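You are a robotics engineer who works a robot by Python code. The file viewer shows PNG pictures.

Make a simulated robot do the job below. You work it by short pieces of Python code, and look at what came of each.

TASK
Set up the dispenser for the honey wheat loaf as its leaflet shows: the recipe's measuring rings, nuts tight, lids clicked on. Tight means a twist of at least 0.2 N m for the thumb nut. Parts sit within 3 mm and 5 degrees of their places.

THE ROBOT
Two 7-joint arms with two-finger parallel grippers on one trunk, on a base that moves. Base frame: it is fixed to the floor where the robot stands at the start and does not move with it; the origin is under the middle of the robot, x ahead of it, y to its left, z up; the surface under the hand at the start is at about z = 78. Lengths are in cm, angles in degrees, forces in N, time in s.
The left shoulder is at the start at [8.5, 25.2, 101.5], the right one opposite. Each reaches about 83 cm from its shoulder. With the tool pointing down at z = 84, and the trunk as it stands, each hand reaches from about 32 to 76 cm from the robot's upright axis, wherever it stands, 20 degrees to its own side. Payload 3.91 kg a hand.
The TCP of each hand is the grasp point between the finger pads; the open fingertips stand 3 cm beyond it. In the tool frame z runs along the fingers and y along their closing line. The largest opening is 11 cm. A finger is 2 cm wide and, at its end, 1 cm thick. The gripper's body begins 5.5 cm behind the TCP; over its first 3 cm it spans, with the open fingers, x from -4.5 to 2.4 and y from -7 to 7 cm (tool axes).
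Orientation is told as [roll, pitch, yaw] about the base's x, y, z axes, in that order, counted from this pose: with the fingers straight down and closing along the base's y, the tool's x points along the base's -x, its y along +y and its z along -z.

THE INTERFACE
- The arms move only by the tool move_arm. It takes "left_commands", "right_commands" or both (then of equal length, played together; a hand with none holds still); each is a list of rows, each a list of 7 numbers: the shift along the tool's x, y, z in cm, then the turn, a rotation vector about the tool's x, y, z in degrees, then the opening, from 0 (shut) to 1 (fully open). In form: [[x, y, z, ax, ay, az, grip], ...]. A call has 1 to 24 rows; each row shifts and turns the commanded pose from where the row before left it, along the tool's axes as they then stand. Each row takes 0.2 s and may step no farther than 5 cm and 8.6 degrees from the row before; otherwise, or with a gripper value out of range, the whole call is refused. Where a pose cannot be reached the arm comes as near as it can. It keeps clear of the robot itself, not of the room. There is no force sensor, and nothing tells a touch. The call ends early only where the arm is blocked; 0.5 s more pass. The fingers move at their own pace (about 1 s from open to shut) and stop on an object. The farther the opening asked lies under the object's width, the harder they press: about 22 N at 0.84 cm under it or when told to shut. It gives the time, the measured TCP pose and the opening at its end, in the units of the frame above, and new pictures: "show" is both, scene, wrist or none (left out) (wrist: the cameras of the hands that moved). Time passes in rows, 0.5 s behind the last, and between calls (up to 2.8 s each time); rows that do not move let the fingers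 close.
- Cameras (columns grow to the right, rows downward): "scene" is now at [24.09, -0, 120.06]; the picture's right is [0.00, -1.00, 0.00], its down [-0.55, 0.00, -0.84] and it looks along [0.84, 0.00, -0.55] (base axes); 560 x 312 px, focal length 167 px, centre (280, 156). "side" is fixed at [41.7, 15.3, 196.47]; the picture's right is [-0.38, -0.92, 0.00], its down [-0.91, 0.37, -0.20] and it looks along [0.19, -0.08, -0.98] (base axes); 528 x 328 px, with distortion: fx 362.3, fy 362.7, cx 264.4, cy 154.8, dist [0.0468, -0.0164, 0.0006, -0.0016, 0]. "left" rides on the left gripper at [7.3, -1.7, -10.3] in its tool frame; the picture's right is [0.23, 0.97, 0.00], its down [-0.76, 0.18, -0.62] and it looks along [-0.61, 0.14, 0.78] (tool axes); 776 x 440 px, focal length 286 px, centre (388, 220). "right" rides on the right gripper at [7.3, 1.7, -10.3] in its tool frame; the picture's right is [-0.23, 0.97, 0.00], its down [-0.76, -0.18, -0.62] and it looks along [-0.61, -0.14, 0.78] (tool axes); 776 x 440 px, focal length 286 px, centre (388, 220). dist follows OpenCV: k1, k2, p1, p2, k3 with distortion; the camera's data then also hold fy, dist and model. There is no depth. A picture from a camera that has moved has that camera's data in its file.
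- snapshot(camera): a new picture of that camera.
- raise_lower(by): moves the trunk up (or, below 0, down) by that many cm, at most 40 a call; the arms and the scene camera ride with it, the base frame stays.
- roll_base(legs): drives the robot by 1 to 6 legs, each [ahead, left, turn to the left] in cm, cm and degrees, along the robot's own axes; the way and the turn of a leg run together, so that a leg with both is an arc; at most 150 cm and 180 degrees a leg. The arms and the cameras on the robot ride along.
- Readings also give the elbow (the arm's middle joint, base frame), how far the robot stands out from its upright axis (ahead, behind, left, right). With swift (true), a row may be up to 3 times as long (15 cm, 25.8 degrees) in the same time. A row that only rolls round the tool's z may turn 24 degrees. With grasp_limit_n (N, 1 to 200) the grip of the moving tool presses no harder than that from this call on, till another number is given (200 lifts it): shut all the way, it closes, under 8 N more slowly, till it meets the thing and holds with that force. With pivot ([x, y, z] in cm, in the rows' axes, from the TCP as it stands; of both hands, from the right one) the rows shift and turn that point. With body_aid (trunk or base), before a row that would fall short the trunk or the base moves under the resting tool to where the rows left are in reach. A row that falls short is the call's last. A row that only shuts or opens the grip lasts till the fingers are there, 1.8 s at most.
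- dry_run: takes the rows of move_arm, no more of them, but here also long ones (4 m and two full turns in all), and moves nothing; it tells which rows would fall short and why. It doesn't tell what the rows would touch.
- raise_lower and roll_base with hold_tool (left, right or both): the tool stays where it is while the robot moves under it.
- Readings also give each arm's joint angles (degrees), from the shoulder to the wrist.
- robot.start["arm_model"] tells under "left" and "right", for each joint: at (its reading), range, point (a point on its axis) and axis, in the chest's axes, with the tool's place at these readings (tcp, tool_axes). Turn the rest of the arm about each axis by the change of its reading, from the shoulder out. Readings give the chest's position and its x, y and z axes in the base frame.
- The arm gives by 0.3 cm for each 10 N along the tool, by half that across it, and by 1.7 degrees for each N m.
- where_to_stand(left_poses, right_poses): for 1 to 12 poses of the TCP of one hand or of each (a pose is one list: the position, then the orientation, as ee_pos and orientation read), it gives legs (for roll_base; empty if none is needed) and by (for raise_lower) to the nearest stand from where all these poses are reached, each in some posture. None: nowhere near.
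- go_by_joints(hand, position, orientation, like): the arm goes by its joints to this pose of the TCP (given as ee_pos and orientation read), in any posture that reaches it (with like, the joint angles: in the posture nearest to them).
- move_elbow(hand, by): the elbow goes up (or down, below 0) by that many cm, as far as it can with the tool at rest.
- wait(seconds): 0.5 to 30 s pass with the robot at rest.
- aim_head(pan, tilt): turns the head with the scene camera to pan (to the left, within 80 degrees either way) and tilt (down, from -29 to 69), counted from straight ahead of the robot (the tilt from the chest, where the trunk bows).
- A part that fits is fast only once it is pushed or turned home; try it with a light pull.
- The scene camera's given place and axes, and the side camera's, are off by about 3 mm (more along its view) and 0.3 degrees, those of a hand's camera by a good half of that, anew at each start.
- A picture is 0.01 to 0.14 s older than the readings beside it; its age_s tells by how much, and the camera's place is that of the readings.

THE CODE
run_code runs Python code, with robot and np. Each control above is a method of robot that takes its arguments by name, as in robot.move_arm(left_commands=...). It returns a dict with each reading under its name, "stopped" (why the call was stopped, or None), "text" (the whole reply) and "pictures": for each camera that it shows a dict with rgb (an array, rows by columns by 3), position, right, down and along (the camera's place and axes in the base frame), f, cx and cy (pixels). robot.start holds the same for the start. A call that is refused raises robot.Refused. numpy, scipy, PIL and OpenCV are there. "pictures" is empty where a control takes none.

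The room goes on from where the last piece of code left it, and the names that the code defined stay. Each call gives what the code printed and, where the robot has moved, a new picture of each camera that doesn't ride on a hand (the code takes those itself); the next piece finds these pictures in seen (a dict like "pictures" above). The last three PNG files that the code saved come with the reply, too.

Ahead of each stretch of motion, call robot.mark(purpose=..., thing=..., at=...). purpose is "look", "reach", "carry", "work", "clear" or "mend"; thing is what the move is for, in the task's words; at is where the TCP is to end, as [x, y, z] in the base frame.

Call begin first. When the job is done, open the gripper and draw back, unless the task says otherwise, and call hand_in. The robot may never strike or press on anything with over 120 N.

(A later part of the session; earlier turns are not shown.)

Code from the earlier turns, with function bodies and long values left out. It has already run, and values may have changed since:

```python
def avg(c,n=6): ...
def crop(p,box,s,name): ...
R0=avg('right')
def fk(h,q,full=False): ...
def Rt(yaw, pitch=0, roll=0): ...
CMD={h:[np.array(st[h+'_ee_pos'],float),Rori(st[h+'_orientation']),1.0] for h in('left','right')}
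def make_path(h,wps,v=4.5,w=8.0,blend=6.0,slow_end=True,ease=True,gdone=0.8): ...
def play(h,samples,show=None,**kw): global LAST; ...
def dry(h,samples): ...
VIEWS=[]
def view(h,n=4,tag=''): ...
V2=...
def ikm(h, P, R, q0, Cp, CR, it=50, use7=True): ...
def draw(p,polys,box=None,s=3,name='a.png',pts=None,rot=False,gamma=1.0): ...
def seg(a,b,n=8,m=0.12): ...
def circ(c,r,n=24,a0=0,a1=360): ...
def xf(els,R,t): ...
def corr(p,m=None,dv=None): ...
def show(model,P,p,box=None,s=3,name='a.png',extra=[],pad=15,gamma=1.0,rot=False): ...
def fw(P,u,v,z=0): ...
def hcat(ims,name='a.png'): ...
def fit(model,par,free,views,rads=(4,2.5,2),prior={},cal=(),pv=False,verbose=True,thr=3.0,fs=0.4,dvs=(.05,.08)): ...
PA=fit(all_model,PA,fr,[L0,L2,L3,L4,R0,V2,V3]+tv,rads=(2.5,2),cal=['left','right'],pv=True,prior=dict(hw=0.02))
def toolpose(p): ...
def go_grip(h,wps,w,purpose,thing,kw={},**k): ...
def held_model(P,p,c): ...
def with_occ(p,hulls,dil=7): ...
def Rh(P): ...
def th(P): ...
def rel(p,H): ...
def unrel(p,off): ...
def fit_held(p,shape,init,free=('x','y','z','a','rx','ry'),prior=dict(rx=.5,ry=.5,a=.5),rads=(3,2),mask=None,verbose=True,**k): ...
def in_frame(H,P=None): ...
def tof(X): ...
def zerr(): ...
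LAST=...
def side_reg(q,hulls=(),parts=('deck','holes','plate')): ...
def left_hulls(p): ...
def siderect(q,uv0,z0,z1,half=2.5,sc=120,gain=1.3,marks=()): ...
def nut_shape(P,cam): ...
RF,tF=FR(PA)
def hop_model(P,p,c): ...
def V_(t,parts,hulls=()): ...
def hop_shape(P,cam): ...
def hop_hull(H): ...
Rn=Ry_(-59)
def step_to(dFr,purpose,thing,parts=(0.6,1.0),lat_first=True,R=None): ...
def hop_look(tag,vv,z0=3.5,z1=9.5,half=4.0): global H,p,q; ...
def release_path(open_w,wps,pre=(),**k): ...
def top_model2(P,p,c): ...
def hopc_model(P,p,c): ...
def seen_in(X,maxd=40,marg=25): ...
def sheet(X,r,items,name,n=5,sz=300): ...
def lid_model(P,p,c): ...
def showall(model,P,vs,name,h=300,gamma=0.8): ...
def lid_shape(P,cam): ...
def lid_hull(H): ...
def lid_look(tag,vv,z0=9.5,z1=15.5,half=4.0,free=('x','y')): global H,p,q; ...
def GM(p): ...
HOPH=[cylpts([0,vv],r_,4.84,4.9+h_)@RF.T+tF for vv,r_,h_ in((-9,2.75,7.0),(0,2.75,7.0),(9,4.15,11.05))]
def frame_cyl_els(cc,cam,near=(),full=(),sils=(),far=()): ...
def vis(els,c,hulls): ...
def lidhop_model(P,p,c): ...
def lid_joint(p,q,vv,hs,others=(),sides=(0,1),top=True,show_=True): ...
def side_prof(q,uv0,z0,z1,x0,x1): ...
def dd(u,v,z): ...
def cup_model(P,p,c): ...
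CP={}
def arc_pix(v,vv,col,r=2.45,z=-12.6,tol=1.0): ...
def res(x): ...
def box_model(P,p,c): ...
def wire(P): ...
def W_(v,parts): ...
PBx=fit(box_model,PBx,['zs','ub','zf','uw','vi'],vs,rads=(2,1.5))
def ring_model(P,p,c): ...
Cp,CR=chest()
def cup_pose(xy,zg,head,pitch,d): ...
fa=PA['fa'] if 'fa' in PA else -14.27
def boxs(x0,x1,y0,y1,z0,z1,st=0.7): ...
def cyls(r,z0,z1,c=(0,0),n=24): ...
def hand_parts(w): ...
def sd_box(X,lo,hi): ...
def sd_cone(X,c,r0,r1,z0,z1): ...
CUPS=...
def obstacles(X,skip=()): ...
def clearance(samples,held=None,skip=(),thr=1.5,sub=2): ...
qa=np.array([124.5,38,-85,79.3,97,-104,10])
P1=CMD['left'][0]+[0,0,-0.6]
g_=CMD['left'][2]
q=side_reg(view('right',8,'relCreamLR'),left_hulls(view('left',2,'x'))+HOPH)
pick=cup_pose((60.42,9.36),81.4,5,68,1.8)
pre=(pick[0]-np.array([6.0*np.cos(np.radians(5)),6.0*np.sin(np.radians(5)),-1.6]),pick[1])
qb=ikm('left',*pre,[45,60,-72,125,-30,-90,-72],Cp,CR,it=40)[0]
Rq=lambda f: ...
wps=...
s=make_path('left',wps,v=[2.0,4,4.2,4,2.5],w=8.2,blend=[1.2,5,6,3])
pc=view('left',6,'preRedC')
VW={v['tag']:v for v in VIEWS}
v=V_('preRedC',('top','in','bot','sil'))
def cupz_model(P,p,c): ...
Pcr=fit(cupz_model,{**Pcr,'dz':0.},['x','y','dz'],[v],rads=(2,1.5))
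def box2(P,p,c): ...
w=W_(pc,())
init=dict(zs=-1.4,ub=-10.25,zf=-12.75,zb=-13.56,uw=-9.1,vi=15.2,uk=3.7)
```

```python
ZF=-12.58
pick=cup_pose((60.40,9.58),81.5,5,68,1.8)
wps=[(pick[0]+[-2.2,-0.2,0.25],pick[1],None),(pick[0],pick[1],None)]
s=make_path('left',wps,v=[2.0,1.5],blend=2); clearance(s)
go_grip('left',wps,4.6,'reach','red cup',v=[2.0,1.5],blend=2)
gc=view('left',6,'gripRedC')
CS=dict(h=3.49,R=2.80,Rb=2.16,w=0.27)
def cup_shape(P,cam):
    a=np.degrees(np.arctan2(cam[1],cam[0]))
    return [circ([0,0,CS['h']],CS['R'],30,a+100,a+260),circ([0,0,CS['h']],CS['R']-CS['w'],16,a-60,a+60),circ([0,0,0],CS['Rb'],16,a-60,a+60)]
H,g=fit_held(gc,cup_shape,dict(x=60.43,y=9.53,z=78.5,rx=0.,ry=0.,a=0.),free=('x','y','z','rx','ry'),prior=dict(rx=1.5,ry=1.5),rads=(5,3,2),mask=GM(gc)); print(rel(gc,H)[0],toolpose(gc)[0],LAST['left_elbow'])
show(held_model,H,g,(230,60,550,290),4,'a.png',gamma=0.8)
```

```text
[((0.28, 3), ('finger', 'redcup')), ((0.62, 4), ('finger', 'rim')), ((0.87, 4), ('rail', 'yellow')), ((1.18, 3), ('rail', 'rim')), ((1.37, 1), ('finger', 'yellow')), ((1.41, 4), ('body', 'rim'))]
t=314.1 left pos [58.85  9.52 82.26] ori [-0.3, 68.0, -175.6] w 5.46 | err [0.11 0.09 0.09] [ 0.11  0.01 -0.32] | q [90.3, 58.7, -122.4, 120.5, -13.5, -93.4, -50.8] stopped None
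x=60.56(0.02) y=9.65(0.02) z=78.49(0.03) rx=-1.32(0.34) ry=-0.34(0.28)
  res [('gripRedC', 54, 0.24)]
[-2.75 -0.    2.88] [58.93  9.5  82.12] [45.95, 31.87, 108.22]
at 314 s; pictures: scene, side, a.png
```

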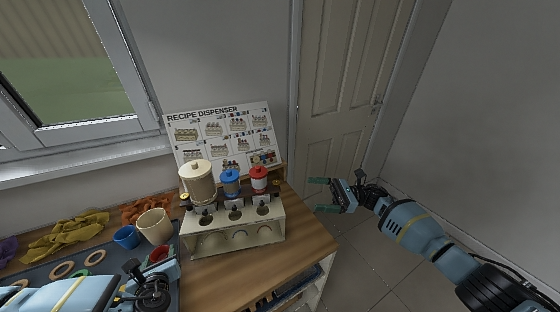

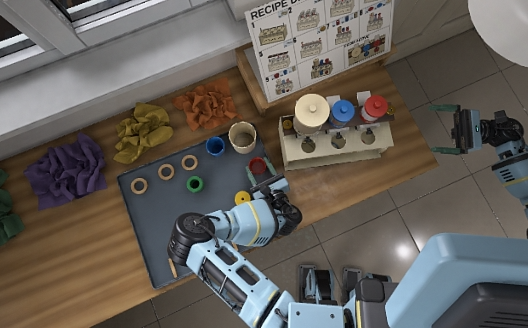

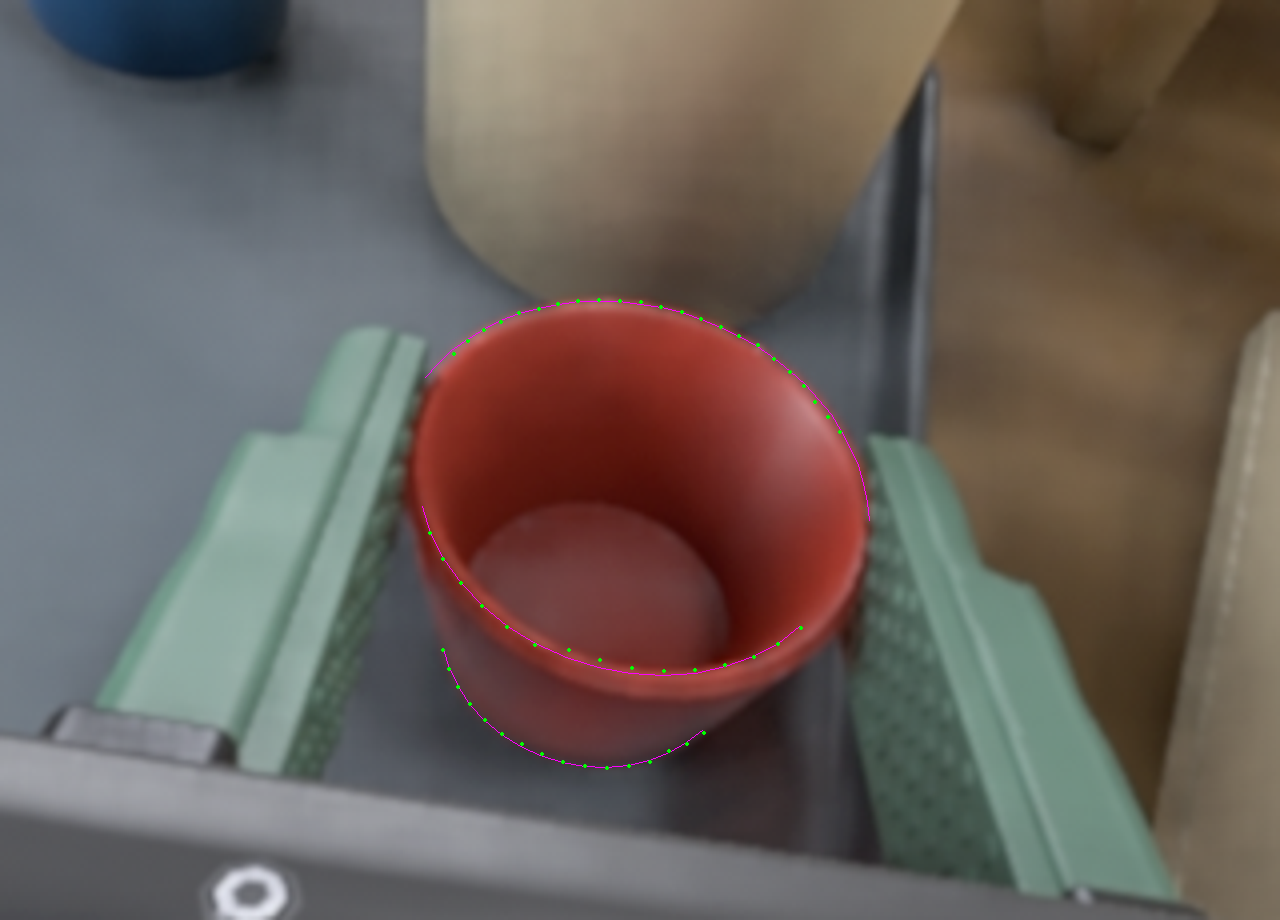

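```python
H0=fit_held(gc,cup_shape,{**H,'rx':0.,'ry':0.},free=('x','y','z'),rads=(2,),mask=GM(gc))[0]
OFF=rel(gc,H0); print(OFF[0])
def cup_tcp(Xw,head,pitch): R=Rt(head,pitch,180); return np.array(Xw,float)-R@OFF[0],R,None
def cup_pts():
    X=np.vstack([cyls(CS['Rb']+(CS['R']-CS['Rb'])*f,f*CS['h'],f*CS['h'],n=32) for f in np.linspace(0,1,int(CS['h'])+2)]); return X@OFF[1].T+OFF[0]
def cup_hull(H): return [np.vstack([cyls(CS['Rb']+.03,0,0),cyls(CS['R']+.03,CS['h'],CS['h'])])@Rh(H).T+th(H)]
C0=CMD['left'][0]+CMD['left'][1]@OFF[0]; print(C0,tof(C0))
wps=[cup_tcp(C0+[-0.6,0,3.0],5,68),cup_tcp(fw(PA,-16.3,20.5,-9.5),0,68),cup_tcp(fw(PA,-15.0,3,-10.2),-9,68),cup_tcp(fw(PA,-14,-9,-11.2),fa,68),cup_tcp(fw(PA,-9.5,-9,-11.6),fa,68),cup_tcp(fw(PA,-6.7,-9,-11.65),fa,68)]
s=make_path('left',wps,v=[1.8,3.2,3.6,3.6,2.2,1.5],blend=[1.5,4,5,3,0]); r=dry('left',s); clearance(s,held=dict(w=5.55,pts=cup_pts()),skip=('redcup',),thr=2.0)
print(np.array([tof(x[0]+x[1]@OFF[0]).round(1) for x in s]))
```

```text
x=60.61(0.02) y=9.68(0.01) z=78.44(0.03)
  res [('gripRedC', 54, 0.32)]
[-2.77 -0.03  2.94]
[60.42  9.61 78.5 ] [ -7.8   24.72 -13.08]
18 rows; every row is in reach
[((0.92, 17), ('cup', 'base')), ((0.96, 0), ('cup', 'tray')), ((1.18, 0), ('rail', 'yellow')), ((1.41, 0), ('cup', 'table')), ((1.57, 0), ('finger', 'rim')), ((1.65, 17), ('finger', 'wall')), ((1.82, 0), ('rail', 'rim')), ((1.85, 0), ('cup', 'rim'))]
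[[ -8.   24.7 -12.2]
 [ -8.5  24.5 -10.6]
 [-10.9  23.3  -9.9]
 [-13.6  21.8  -9.7]
 [-15.6  19.5  -9.6]
 [-16.   16.1  -9.7]
 [-15.7  12.6  -9.8]
 [-15.5   9.1 -10. ]
 [-15.2   5.7 -10.1]
 [-14.9   2.2 -10.3]
 [-14.6  -1.2 -10.6]
 [-14.4  -4.6 -10.8]
 [-13.7  -8.  -11.1]
 [-11.8  -9.  -11.4]
 [ -9.8  -9.  -11.6]
 [ -8.3  -9.  -11.6]
 [ -7.2  -9.  -11.6]
 [ -6.7  -9.  -11.7]]
at 314 s; pictures: scene, side
```

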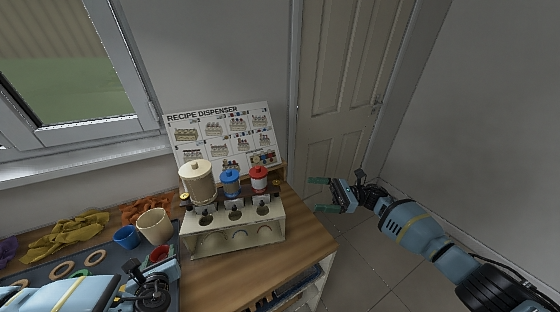

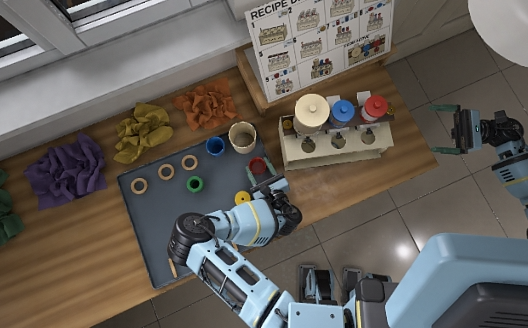

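```python
robot.mark(purpose='carry',thing='red cup',at=s[-1][0].round(1).tolist()); play('left',s); print(LAST['left_elbow'])
pc=view('left',8,'hovRedC')
H,g=fit_held(pc,cup_shape,unrel(pc,OFF),free=('x','y','z','rx','ry'),prior=dict(rx=1.5,ry=1.5),rads=(3,2),mask=GM(pc)); print(in_frame(H),rel(pc,H)[0])
PBx.update(zs=-1.4,ub=-10.25,zf=ZF,uw=-9.1,vi=15.2)
def arcs3(): return [circ([-5.68,vv,-12.22],r_,40,-80,80)[0]@RF.T+tF for vv,r_ in((-9,2.53),(0,2.53),(9,4.2))]
show(held_model,H,g,(0,0,776,330),1.9,'a.png',gamma=0.8,extra=wire(PBx)+arcs3())
```

```text
t=318.2 left pos [ 51.48 -22.75  83.6 ] ori [-0.1, 68.0, 165.2] w 5.46 | err [-0.05  0.2  -0.  ] [ 0.04 -0.01 -0.44] | q [82.8, 16.0, -103.9, 99.6, -8.7, -96.7, -71.0] stopped None
[46.16, 8.72, 99.98]
x=53.03(0.02) y=-23.36(0.02) z=79.74(0.02) rx=-0.15(0.38) ry=0.87(0.20)
  res [('hovRedC', 52, 0.11)]
(array([ -6.84,  -9.06, -11.84]), array([-0.15,  0.87, -5.15])) [-2.83  0.02  2.96]
at 318 s; pictures: scene, side, a.png
```

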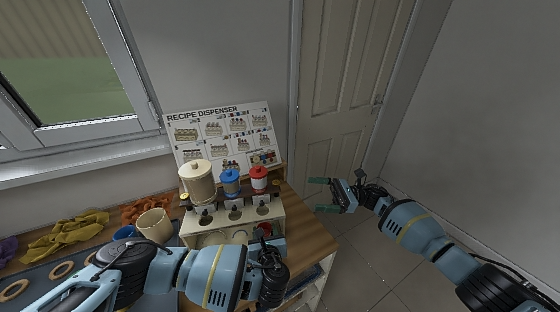

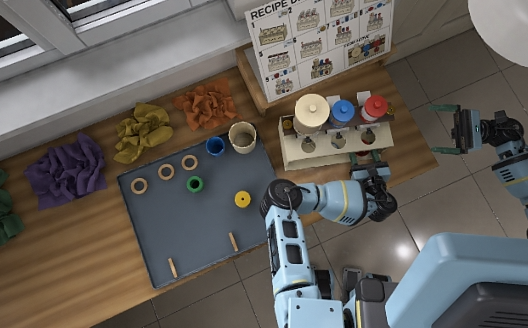

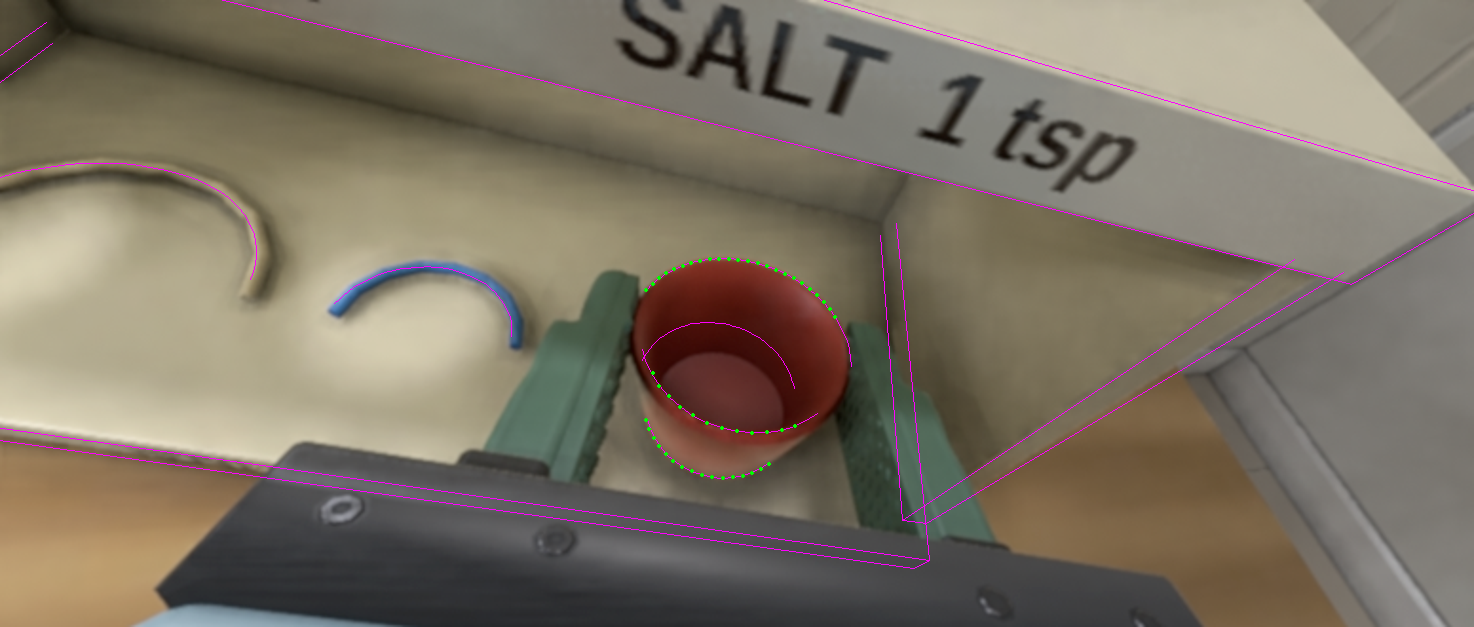

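```python
def front_model(P,p,c):
    cam=RF.T@(c['position']-tF); e=[]
    e+=[seg([-9.32,-15.8,P['zs']],[-9.32,15.8,P['zs']],90,0.01),seg([-9.32,-15.8,0],[-9.32,15.8,0],90,0.01)]
    for s in(1,-1):
        e+=[seg([P['uw'],s*16,-12],[P['uw'],s*16,-2],20,0.02),seg([-9.32,s*16,-0.1],[-9.32,s*16,-1.3],5,0.1)]
    e+=[seg([P['ub'],-15.5,P['zf']],[P['ub'],15.5,P['zf']],50,0.01)]
    for vv,r_ in p.get('arcs',()):
        e+=[circ([P['au'],vv,P['az']],r_+P['aw'],20,-65,65),circ([P['au'],vv,P['zf']],r_-P['aw'],14,-50,50)]
    return xf(e,RF,tF)
PF=dict(zs=-1.4,uw=-9.1,ub=-10.25,zf=-12.58,au=-5.68,az=-12.12,aw=0.14)
def reg_front(p,hulls,arcs,free=(),verbose=True):
    p['arcs']=arcs; with_occ(p,hulls); return fit(front_model,PF,list(free),[p],rads=(3,2,1.5),pv=True,dvs=(.12,.15),verbose=verbose)
P_=reg_front(pc,cup_hull(H),[(0,2.53)],free=('zf','az','aw'))
H,g=fit_held(pc,cup_shape,H,free=('x','y','z','rx','ry'),prior=dict(rx=1.5,ry=1.5),rads=(3,2),mask=GM(pc)); print(in_frame(H),rel(pc,H)[0])
show(front_model,P_,pc,(0,60,330,260),4.5,'a.png',gamma=0.8)
```

```text
zf=-12.92(0.05) az=-11.61(0.04) aw=-0.37(0.02)
  res [('hovRedC', 113, 0.2)]
  dv [[-0.2, 0.12, -0.28, 0.03, 0.02, -0.02]]
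x=52.83(0.02) y=-23.10(0.02) z=79.88(0.02) rx=-0.18(0.38) ry=0.85(0.21)
  res [('hovRedC', 52, 0.12)]
(array([ -7.09,  -8.85, -11.69]), array([-0.18,  0.85, -5.15])) [-2.83  0.02  2.96]
at 318 s; pictures: a.png
```

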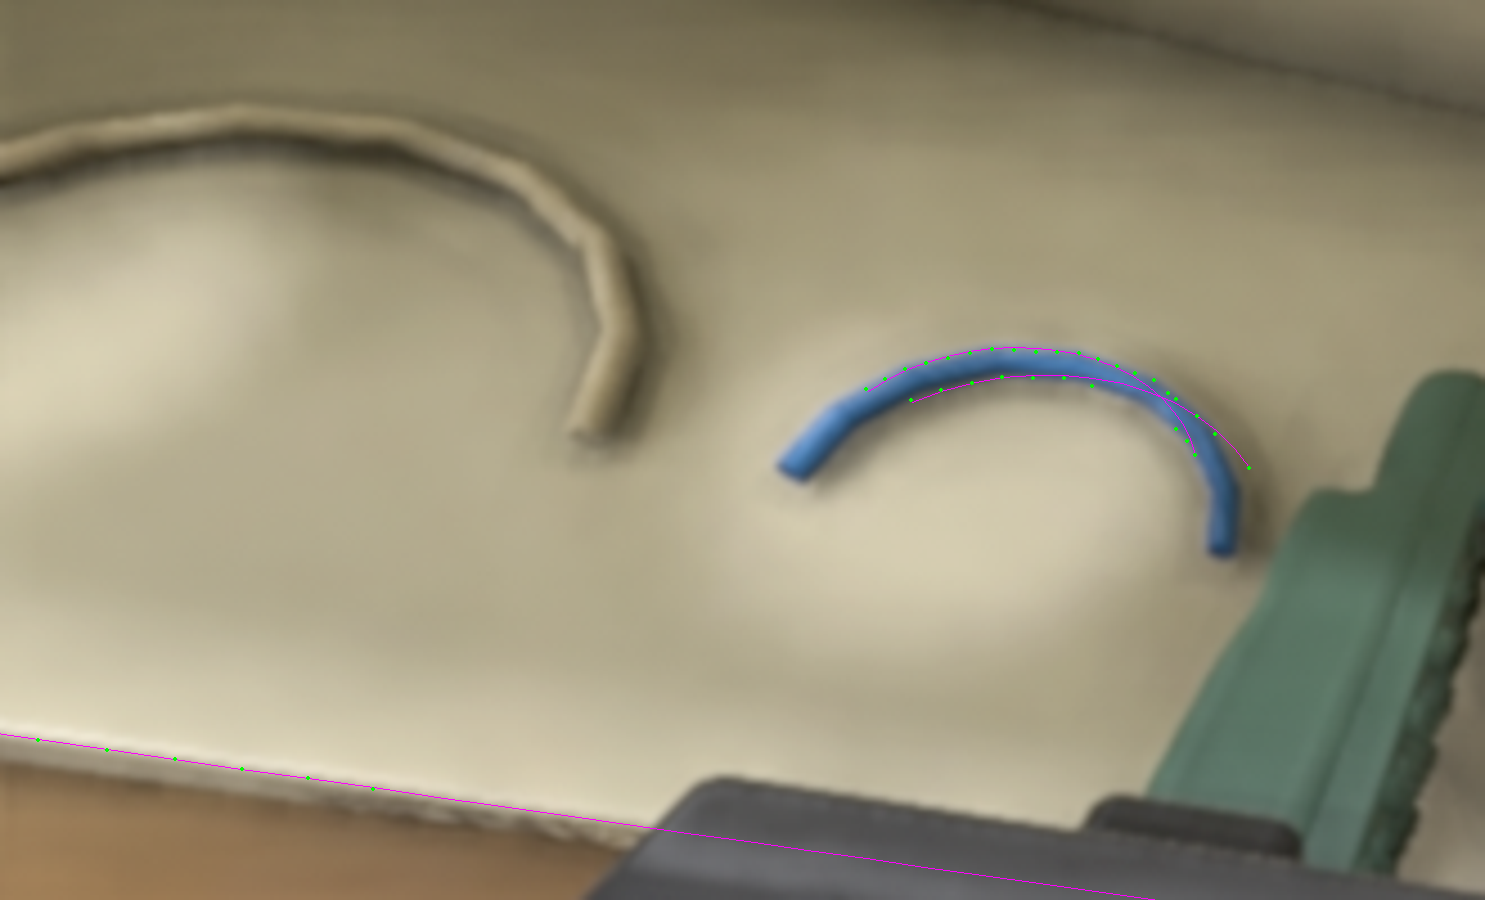

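```python
def wire_els(cu,vv,r_,z,rw,cam,nseg=8):
    a=np.radians(np.linspace(-90,90,nseg+1)); V=np.stack([cu+r_*np.cos(a),vv+r_*np.sin(a),z+0*a],1); e=[]
    for A,B in zip(V[:-1],V[1:]):
        t=(B-A)/np.linalg.norm(B-A); X=A+(B-A)*np.array([0.25,0.5,0.75])[:,None]; n=np.cross(t,X-cam); n/=np.linalg.norm(n,axis=1)[:,None]
        for s in(1,-1): e.append((X+s*rw*n,np.tile(t,(3,1))))
    return e
def front_model(P,p,c):
    cam=RF.T@(c['position']-tF); e=[]
    e+=[seg([-9.32,-15.8,P['zs']],[-9.32,15.8,P['zs']],90,0.01),seg([-9.32,-15.8,0],[-9.32,15.8,0],90,0.01)]
    for s in(1,-1):
        e+=[seg([P['uw'],s*16,-12],[P['uw'],s*16,-2],20,0.02),seg([-9.32,s*16,-0.1],[-9.32,s*16,-1.3],5,0.1)]
    e+=[seg([P['ub'],-15.5,P['zf']],[P['ub'],15.5,P['zf']],50,0.01)]
    for vv,k in p.get('arcs',()): e+=wire_els(P['au'],vv,P[k],P['az'],P['rw'],cam)
    return xf(e,RF,tF)
PF=dict(zs=-1.4,uw=-9.1,ub=-10.25,zf=-12.58,au=-5.68,az=-12.25,rw=0.17,rb=2.56,rc=4.25,rr=2.56)
pc['dv']=np.zeros(6); pc['arcs']=[(0,'rb'),(9,'rc')]; with_occ(pc,cup_hull(unrel(pc,OFF)))
w=W_(VW['preRedC'],()); w['arcs']=[(0,'rb'),(9,'rc')]; w['dv']=np.zeros(6)
w2=W_(V2,()); w2['arcs']=[(-9,'rr'),(0,'rb'),(9,'rc')]
w3=W_(R0,()); w3['arcs']=[]
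w4=W_(VW['frame0'],()); w4['arcs']=[]
for x in (w2,w3,w4): x['dv']=np.array(x.get('dv',np.zeros(6))).copy()
P_=fit(front_model,PF,['zf','ub','az','rb','rc','rr','au'],[pc,w,w2,w3,w4],rads=(2,1.5),pv=True,dvs=(.1,.12),prior=dict(au=.05))
H,g=fit_held(pc,cup_shape,unrel(pc,OFF),free=('x','y','z','rx','ry'),prior=dict(rx=1.5,ry=1.5),rads=(3,2),mask=GM(pc)); print(in_frame(H),rel(pc,H)[0])
show(front_model,P_,pc,(0,0,776,330),1.9,'a.png',gamma=0.8)
show(front_model,P_,pc,(0,60,330,260),4.5,'b.png',gamma=0.8)
show(front_model,P_,w,(470,0,776,400),2.4,'c.png',gamma=0.8)
```

```text
zf=-12.67(0.07) ub=-10.21(0.03) az=-12.21(0.02) rb=2.54(0.01) rc=4.20(0.01) rr=2.54(0.02) au=-5.73(0.03)
  res [('hovRedC', 139, 0.39), ('preRedC', 150, 0.19), ('strip', 301, 0.17), ('R0', 262, 0.15), ('frame0', 188, 0.12)]
  dv [[-0.12, 0.01, -0.04, -0.06, -0.14, -0.01], [-0.17, 0.01, -0.11, -0.03, 0.0, -0.04], [0.03, -0.06, -0.07, 0.08, -0.05, -0.0], [0.0, -0.01, 0.02, -0.05, -0.0, 0.01], [-0.01, 0.09, -0.11, -0.03, -0.11, 0.06]]
x=53.01(0.02) y=-23.20(0.02) z=79.72(0.02) rx=-0.05(0.38) ry=0.97(0.20)
  res [('hovRedC', 52, 0.11)]
(array([ -6.9 ,  -8.9 , -11.85]), array([-0.05,  0.97, -5.09])) [-2.83  0.02  2.96]
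at 318 s; pictures: a.png, b.png, c.png
```

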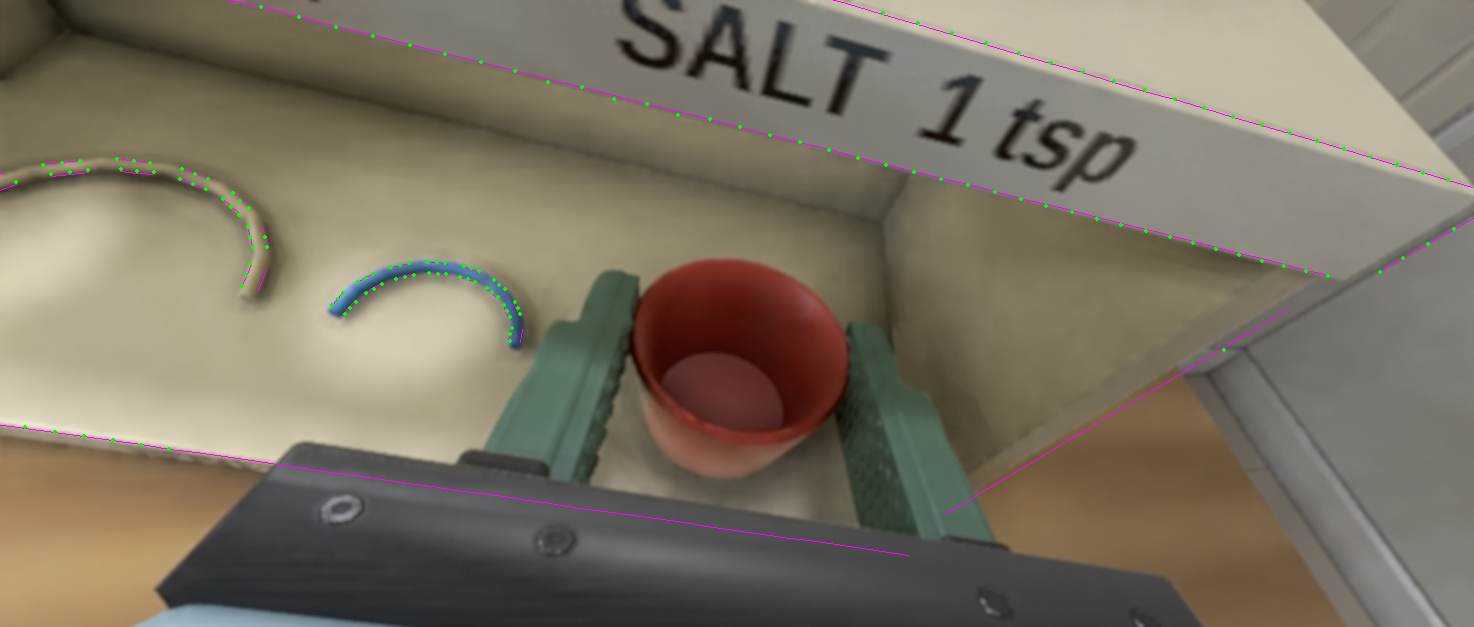

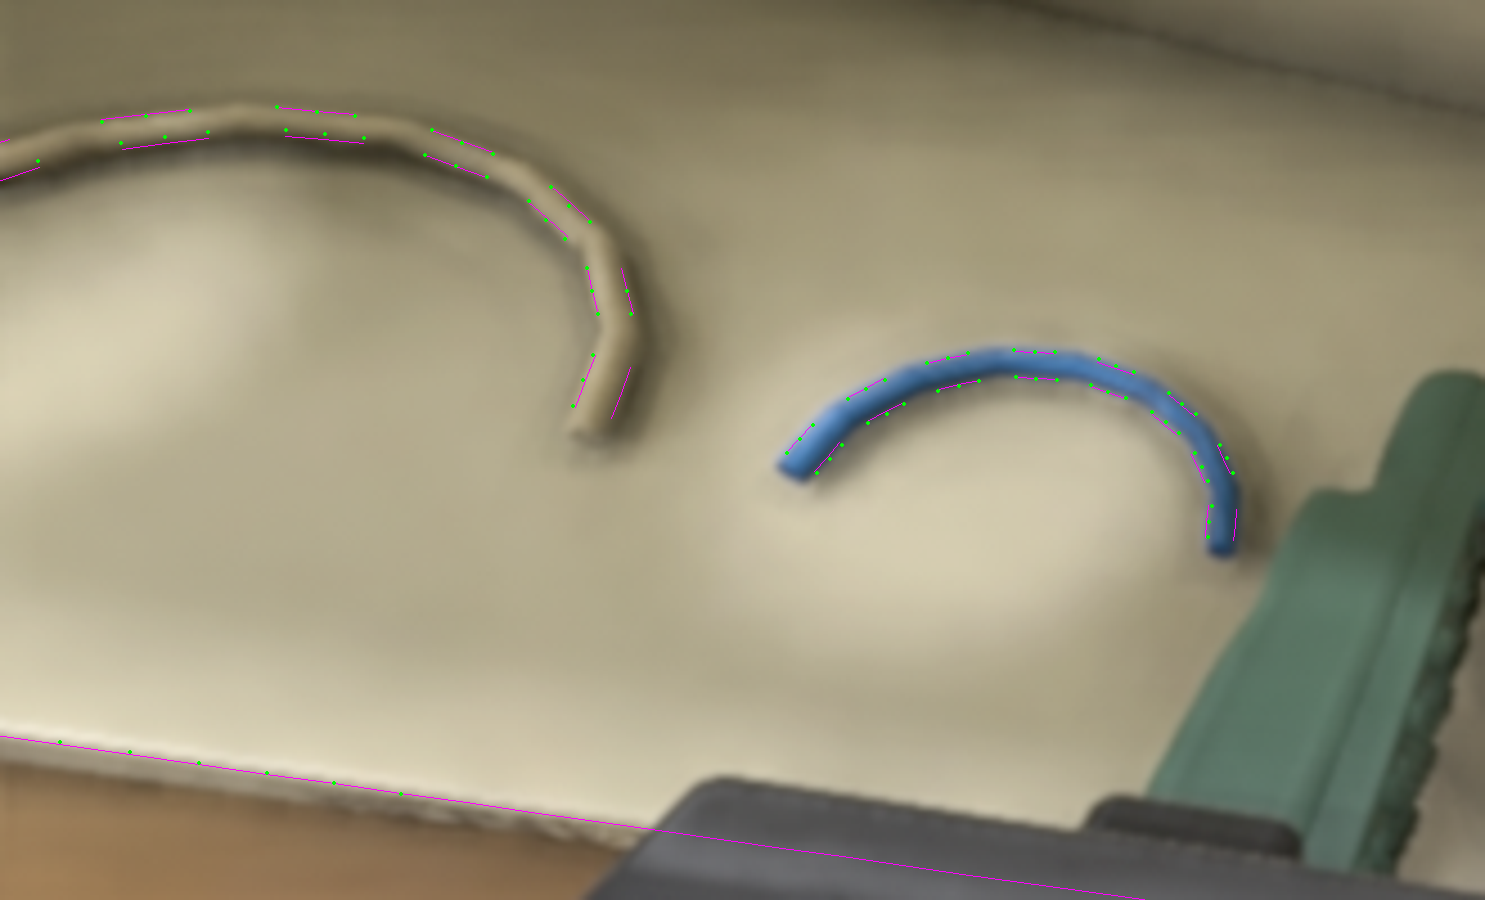

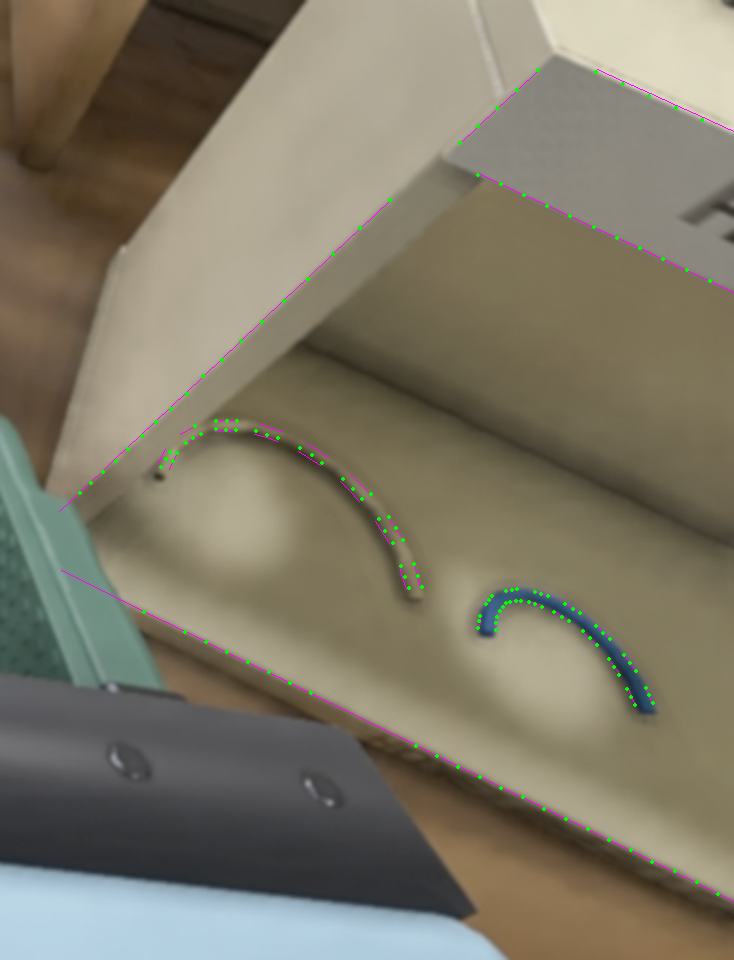

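```python
PF.update({k:P_[k] for k in('ub','az','rb','rc','rr')}); PF.update(zf=-12.62,au=-5.71); ZF=-12.62
OFF=rel(pc,H); P1,Rc_,g_=CMD['left']; P1=P1.copy()
def dd(u,v,z): return (P1+RF@np.array([u,v,z]),Rc_,g_)
s=[dd(0.55,-0.04,-0.02),dd(1.02,-0.06,-0.12),dd(1.10,-0.06,-0.5),dd(1.13,-0.06,-0.9)]
robot.mark(purpose='carry',thing='red cup',at=s[-1][0].round(1).tolist()); play('left',s)
def cup_look(tag,arcs,box=(0,0,776,330),sc=1.9,free=('x','y','z','rx','ry')):
    global pc,H
    pc=view('left',8,tag); reg_front(pc,cup_hull(unrel(pc,OFF))+[cup_world(k) for k in PLACED],arcs,verbose=False)
    H,g=fit_held(pc,cup_shape,unrel(pc,OFF),free=free,prior=dict(rx=1.5,ry=1.5),rads=(3,2),mask=GM(pc),verbose=False); print(in_frame(H),rel(pc,H)[0],'zerr',round(zerr(),2),pc['dv'],LAST['left_elbow'])
    show(held_model,H,g,box,sc,'a.png',gamma=0.8,extra=[e[0] for e in front_model(PF,pc,corr(pc))])
def cup_world(k):
    cu=CUPS[k]; return np.vstack([cyls(cu['Rb'],cu['z0'],cu['z0'],cu['c']),cyls(cu['R'],cu['z0']+cu['h'],cu['z0']+cu['h'],cu['c'])])
PLACED=[]
cup_look('dnRedC',[(0,'rb'),(9,'rc')])
```

```text
t=319.3 left pos [ 52.5  -23.2   82.91] ori [0.0, 68.2, 165.3] w 5.46 | err [-0.11  0.09  0.21] [-0.05 -0.19 -0.43] | q [82.6, 15.8, -103.7, 96.9, -8.9, -94.3, -70.7] stopped None
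(array([ -5.76,  -9.04, -12.49]), array([-1.91, -1.49, -5.54])) [-2.89  0.06  3.16] zerr 0.21 [-0.25  0.03 -0.17 -0.19  0.27  0.31] [45.97, 8.46, 100.02]
at 319 s; pictures: scene, side, a.png
```

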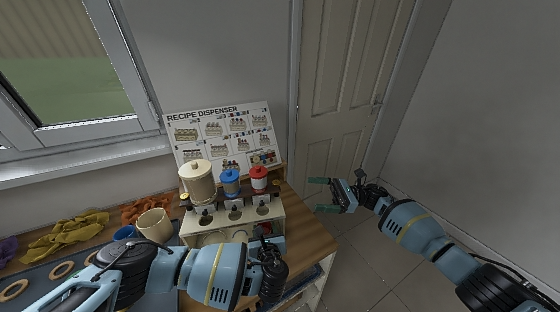

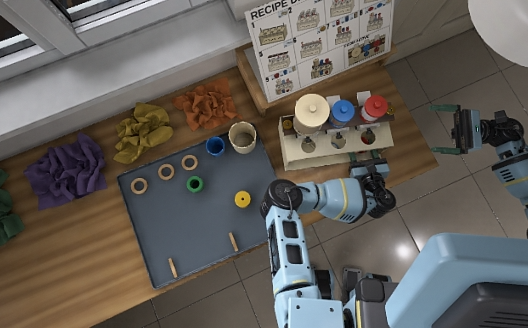

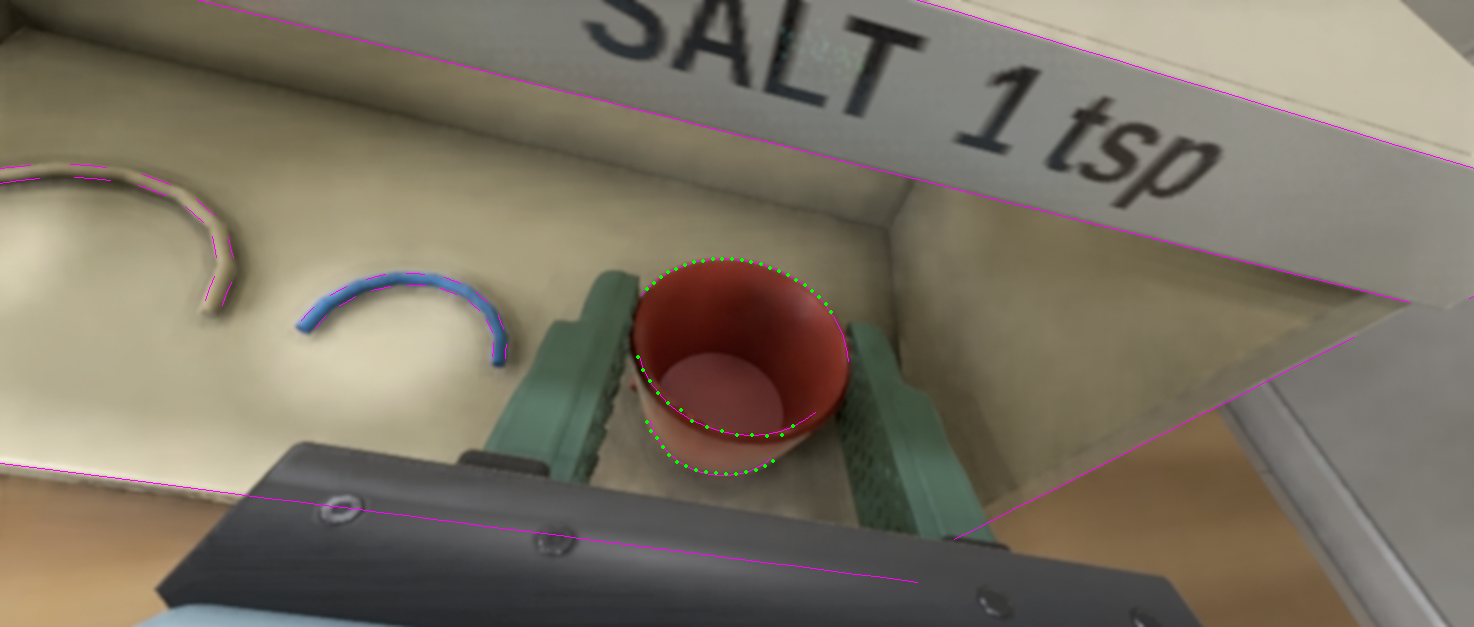

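```python
P1,Rc_,g_=CMD['left']; P1=P1.copy()
robot.mark(purpose='clear',thing='red cup',at=P1.round(1).tolist()); play('left',[(P1+[0,0,0.12],Rc_,6.5/11)])
PLACED=['red']; CUPS['red'].update(c=tuple(fw(PA,-5.75,-9)[:2]),z0=tF[2]+ZF)
pr_=view('left',8,'relRedC'); reg_front(pr_,[cup_world('red')],[(0,'rb'),(9,'rc')],verbose=False)
Hr,g=fit_held(pr_,cup_shape,{**unrel(pr_,OFF),'rx':0.,'ry':0.,'z':tF[2]+ZF},free=('x','y'),rads=(3,2),mask=GM(pr_),verbose=True); print(in_frame(Hr))
show(held_model,Hr,g,(200,60,580,300),3.6,'a.png',gamma=0.8,extra=[e[0] for e in xf(wire_els(PF['au'],-9,PF['rr'],PF['az'],0.17,tof(corr(pr_)['position'])),RF,tF)])
pickC=cup_pose((70.0,10.8),83.6,13,68,1.8); hd=np.array([np.cos(np.radians(13)),np.sin(np.radians(13)),0])
preC=(pickC[0]-6.8*hd+[0,0,0.6],pickC[1])
P1=CMD['left'][0].copy()
wps=[(P1+RF@np.array([-7.5,0,1.2]),Rc_,6.5/11),(fw(PA,-16,6,-6.6),Rt(-6,68,180),8/11),(np.array([52.0,6.3,85.6]),Rt(8,68,180),9.1/11),(preC[0],preC[1],9.1/11)]
s=make_path('left',wps,v=[2.6,4.2,4.2,3.0],blend=[2,6,4]); r=dry('left',s); clearance(s,thr=2.0)
print(np.array([tof(x[0]).round(1) for x in s]))
clearance([(*pickC,9.1/11)],thr=2.5)
```

```text
t=320.0 left pos [ 52.64 -23.21  82.86] ori [-0.2, 68.2, 165.2] w 6.46 | err [0.03 0.08 0.04] [ 0.02 -0.21 -0.34] | q [82.6, 15.9, -103.8, 96.8, -9.0, -94.1, -70.7] stopped None
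x=54.18(0.01) y=-23.61(0.01)
  res [('relRedC', 51, 0.6)]
(array([ -5.65,  -9.02, -12.62]), array([ 0.  ,  0.  , -5.47]))
15 rows; every row is in reach
[((-0.24, 10), ('finger', 'wall')), ((-0.14, 13), ('rail', 'wall')), ((0.12, 14), ('rail', 'deck')), ((0.43, 0), ('finger', 'redcup')), ((0.6, 14), ('body', 'deck')), ((0.67, 14), ('body', 'wall'))]
[[ -8.6  -9.1  -8.5]
 [-11.   -9.1  -8.2]
 [-13.4  -9.   -7.8]
 [-15.   -6.6  -7.4]
 [-15.3  -2.7  -7.2]
 [-15.6   1.2  -6.9]
 [-15.8   5.1  -6.7]
 [-15.8   9.   -6.5]
 [-15.6  12.9  -6.3]
 [-15.2  16.8  -6.1]
 [-13.7  19.8  -6.1]
 [-11.4  21.5  -6.3]
 [ -9.   22.9  -6.5]
 [ -7.2  23.9  -6.6]
 [ -6.3  24.4  -6.7]]
[((0.27, 0), ('finger', 'bluecup')), ((0.39, 0), ('finger', 'creamcup')), ((0.65, 0), ('body', 'wall')), ((1.59, 0), ('rail', 'creamcup')), ((1.62, 0), ('body', 'deck')), ((1.74, 0), ('wrist', 'wall')), ((1.85, 0), ('rail', 'wall')), ((1.86, 0), ('wrist', 'deck'))]
at 320 s; pictures: scene, side, a.png
```

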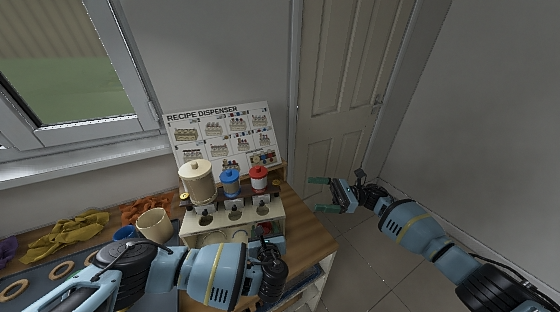

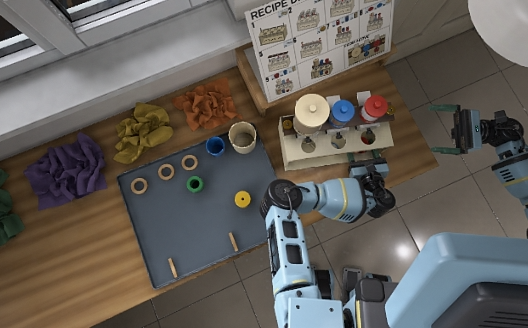

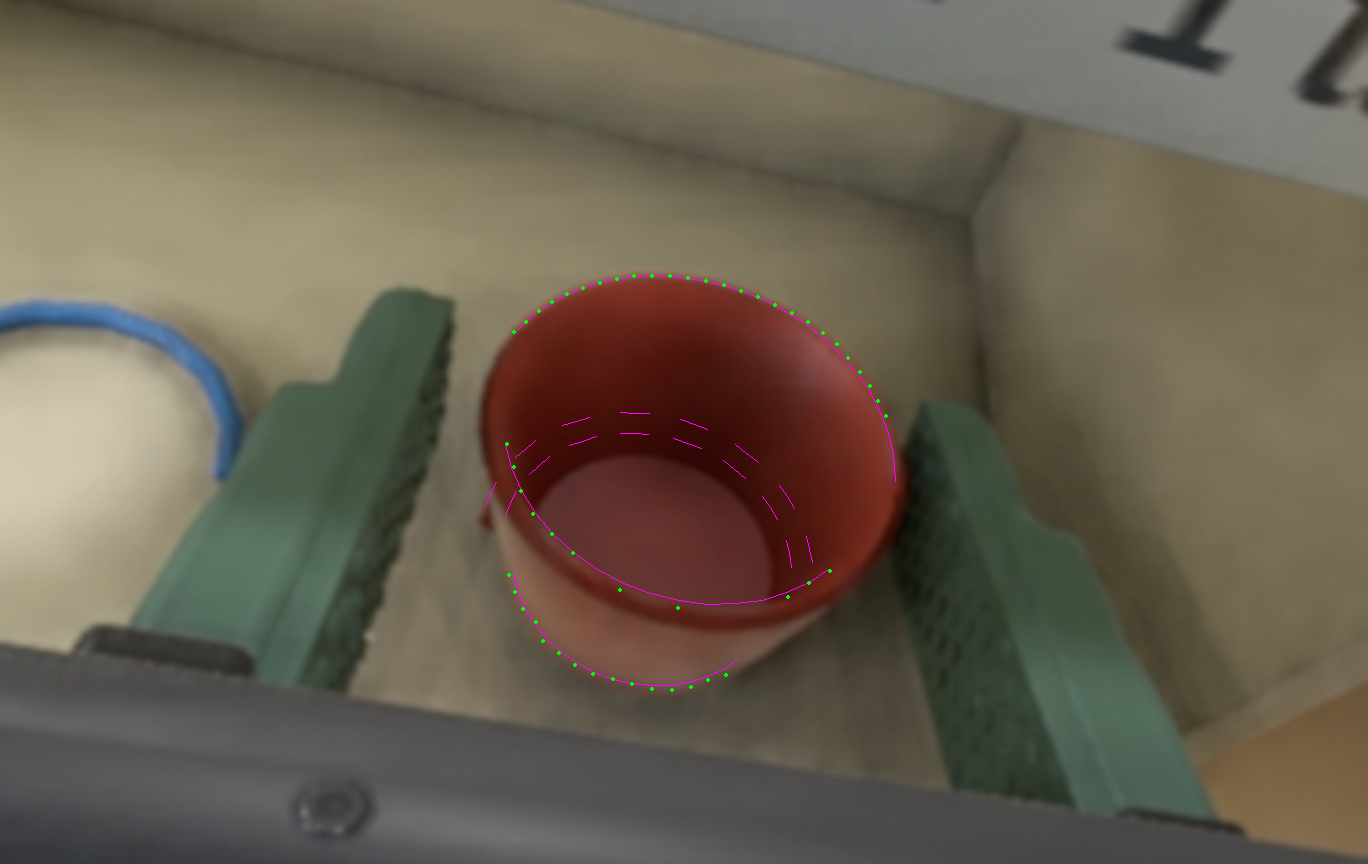

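```python
def hand_parts(w,_hp=hand_parts): return _hp(w-0.08)
for head in(-4,0,3,6):
    pickC=cup_pose((70.0,10.75),82.9,head,68,1.8); print(head,end=' '); clearance([(*pickC,8.9/11)],thr=2.0)
head=2; pickC=cup_pose((70.0,10.75),82.9,head,68,1.8); hd=np.array([np.cos(np.radians(head)),np.sin(np.radians(head)),0])
preC=(pickC[0]-6.6*hd+[0,0,1.3],pickC[1])
wps=[(P1+RF@np.array([-7.5,0,1.2]),Rc_,6.5/11),(fw(PA,-16.5,6,-6.4),Rt(-8,68,180),8/11),(np.array([52.0,9.8,86.6]),Rt(0,68,180),8.9/11),(preC[0],preC[1],8.9/11)]
s=make_path('left',wps,v=[2.6,4.2,4.2,3.0],blend=[2,6,4]); r=dry('left',s); clearance(s,thr=2.0)
print(np.array([tof(x[0]).round(1) for x in s]))
```

```text
-4 [((0.25, 0), ('finger', 'bluecup')), ((0.32, 0), ('finger', 'creamcup')), ((1.64, 0), ('rail', 'creamcup')), ((1.69, 0), ('body', 'yellow'))]
0 [((0.32, 0), ('finger', 'creamcup')), ((0.55, 0), ('finger', 'bluecup')), ((1.64, 0), ('rail', 'creamcup')), ((1.68, 0), ('body', 'yellow'))]
3 [((0.32, 0), ('finger', 'creamcup')), ((0.5, 0), ('finger', 'bluecup')), ((1.64, 0), ('rail', 'creamcup')), ((1.76, 0), ('body', 'yellow'))]
6 [((0.32, 0), ('finger', 'creamcup')), ((0.45, 0), ('finger', 'bluecup')), ((1.63, 0), ('rail', 'creamcup')), ((1.98, 0), ('body', 'yellow'))]
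15 rows; every row is in reach
[((0.38, 0), ('finger', 'redcup')), ((1.1, 0), ('finger', 'wall')), ((1.46, 14), ('body', 'yellow'))]
[[ -8.6  -9.1  -8.5]
 [-11.2  -9.1  -8.1]
 [-13.7  -9.   -7.7]
 [-15.1  -5.9  -7.3]
 [-15.6  -1.8  -7. ]
 [-16.    2.2  -6.7]
 [-16.3   6.3  -6.4]
 [-16.4  10.4  -6. ]
 [-16.2  14.6  -5.7]
 [-16.1  18.7  -5.3]
 [-14.9  22.4  -5.3]
 [-12.5  24.   -5.6]
 [ -9.8  24.9  -6.1]
 [ -7.7  25.6  -6.5]
 [ -6.7  25.9  -6.7]]
at 320 s; pictures: scene, side
```

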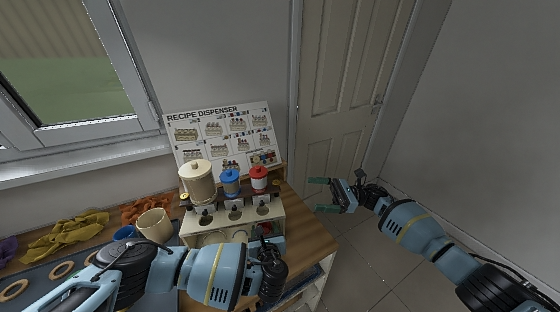

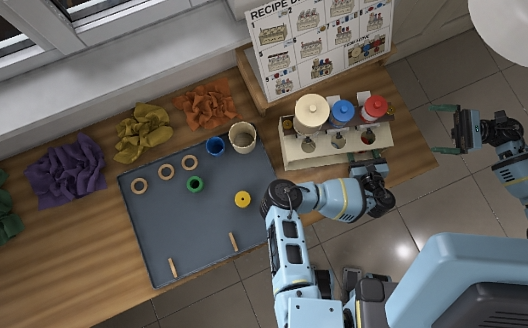

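```python
robot.mark(purpose='reach',thing='cream cup',at=s[-1][0].round(1).tolist()); play('left',s); print(LAST['left_elbow'])
pc=view('left',8,'preCreamC'); VW={v['tag']:v for v in VIEWS}
v=V_('preCreamC',('bot','sil')); Pcc=fit(cupz_model,{**CP['cream'],'dz':0.},['x','y','dz'],[v],rads=(6,3,2),prior=dict(dz=.1)); print(toolpose(v)[0],CMD['left'][0])
vb=V_('preCreamC',('bot','sil','in','top')); Pcb=fit(cupz_model,{**CP['blue'],'dz':0.},['x','y','dz'],[vb],rads=(6,3,2),prior=dict(dz=.1))
show(cupz_model,Pcc,v,(0,0,776,400),1.9,'a.png',gamma=0.8,extra=[e[0] for e in cupz_model(Pcb,vb,corr(vb))])
Dn=avg('side',8); Dn['hand']='side'; Sn=avg('scene',8)
hcat([draw(corr(Dn),[circ([-5.7,-9,-12.62+3.49],2.8,40)[0]@RF.T+tF,circ([-5.7,-9,0],2.18,40)[0]@RF.T+tF],(345,115,395,165),12,None),crop(Sn,(235,200,295,250),12,'x.png')],'b.png')
```

```text
t=323.5 left pos [61.83 10.25 84.96] ori [0.0, 67.9, -178.4] w 8.97 | err [ 0.09 -0.21  0.09] [-0.   0.1 -0.4] | q [87.9, 66.0, -112.6, 121.3, -14.7, -83.9, -59.0] stopped None
[44.05, 35.27, 109.45]
x=70.10(0.03) y=10.54(0.01) dz=-0.01(0.06)
  res [('preCreamC', 33, 0.11)]
[61.82 10.24 84.82] [61.74 10.46 84.87]
x=71.12(0.04) y=19.66(0.02) dz=-0.04(0.03)
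  res [('preCreamC', 53, 0.23)]
at 323 s; pictures: scene, side, a.png, x.png, b.png
```

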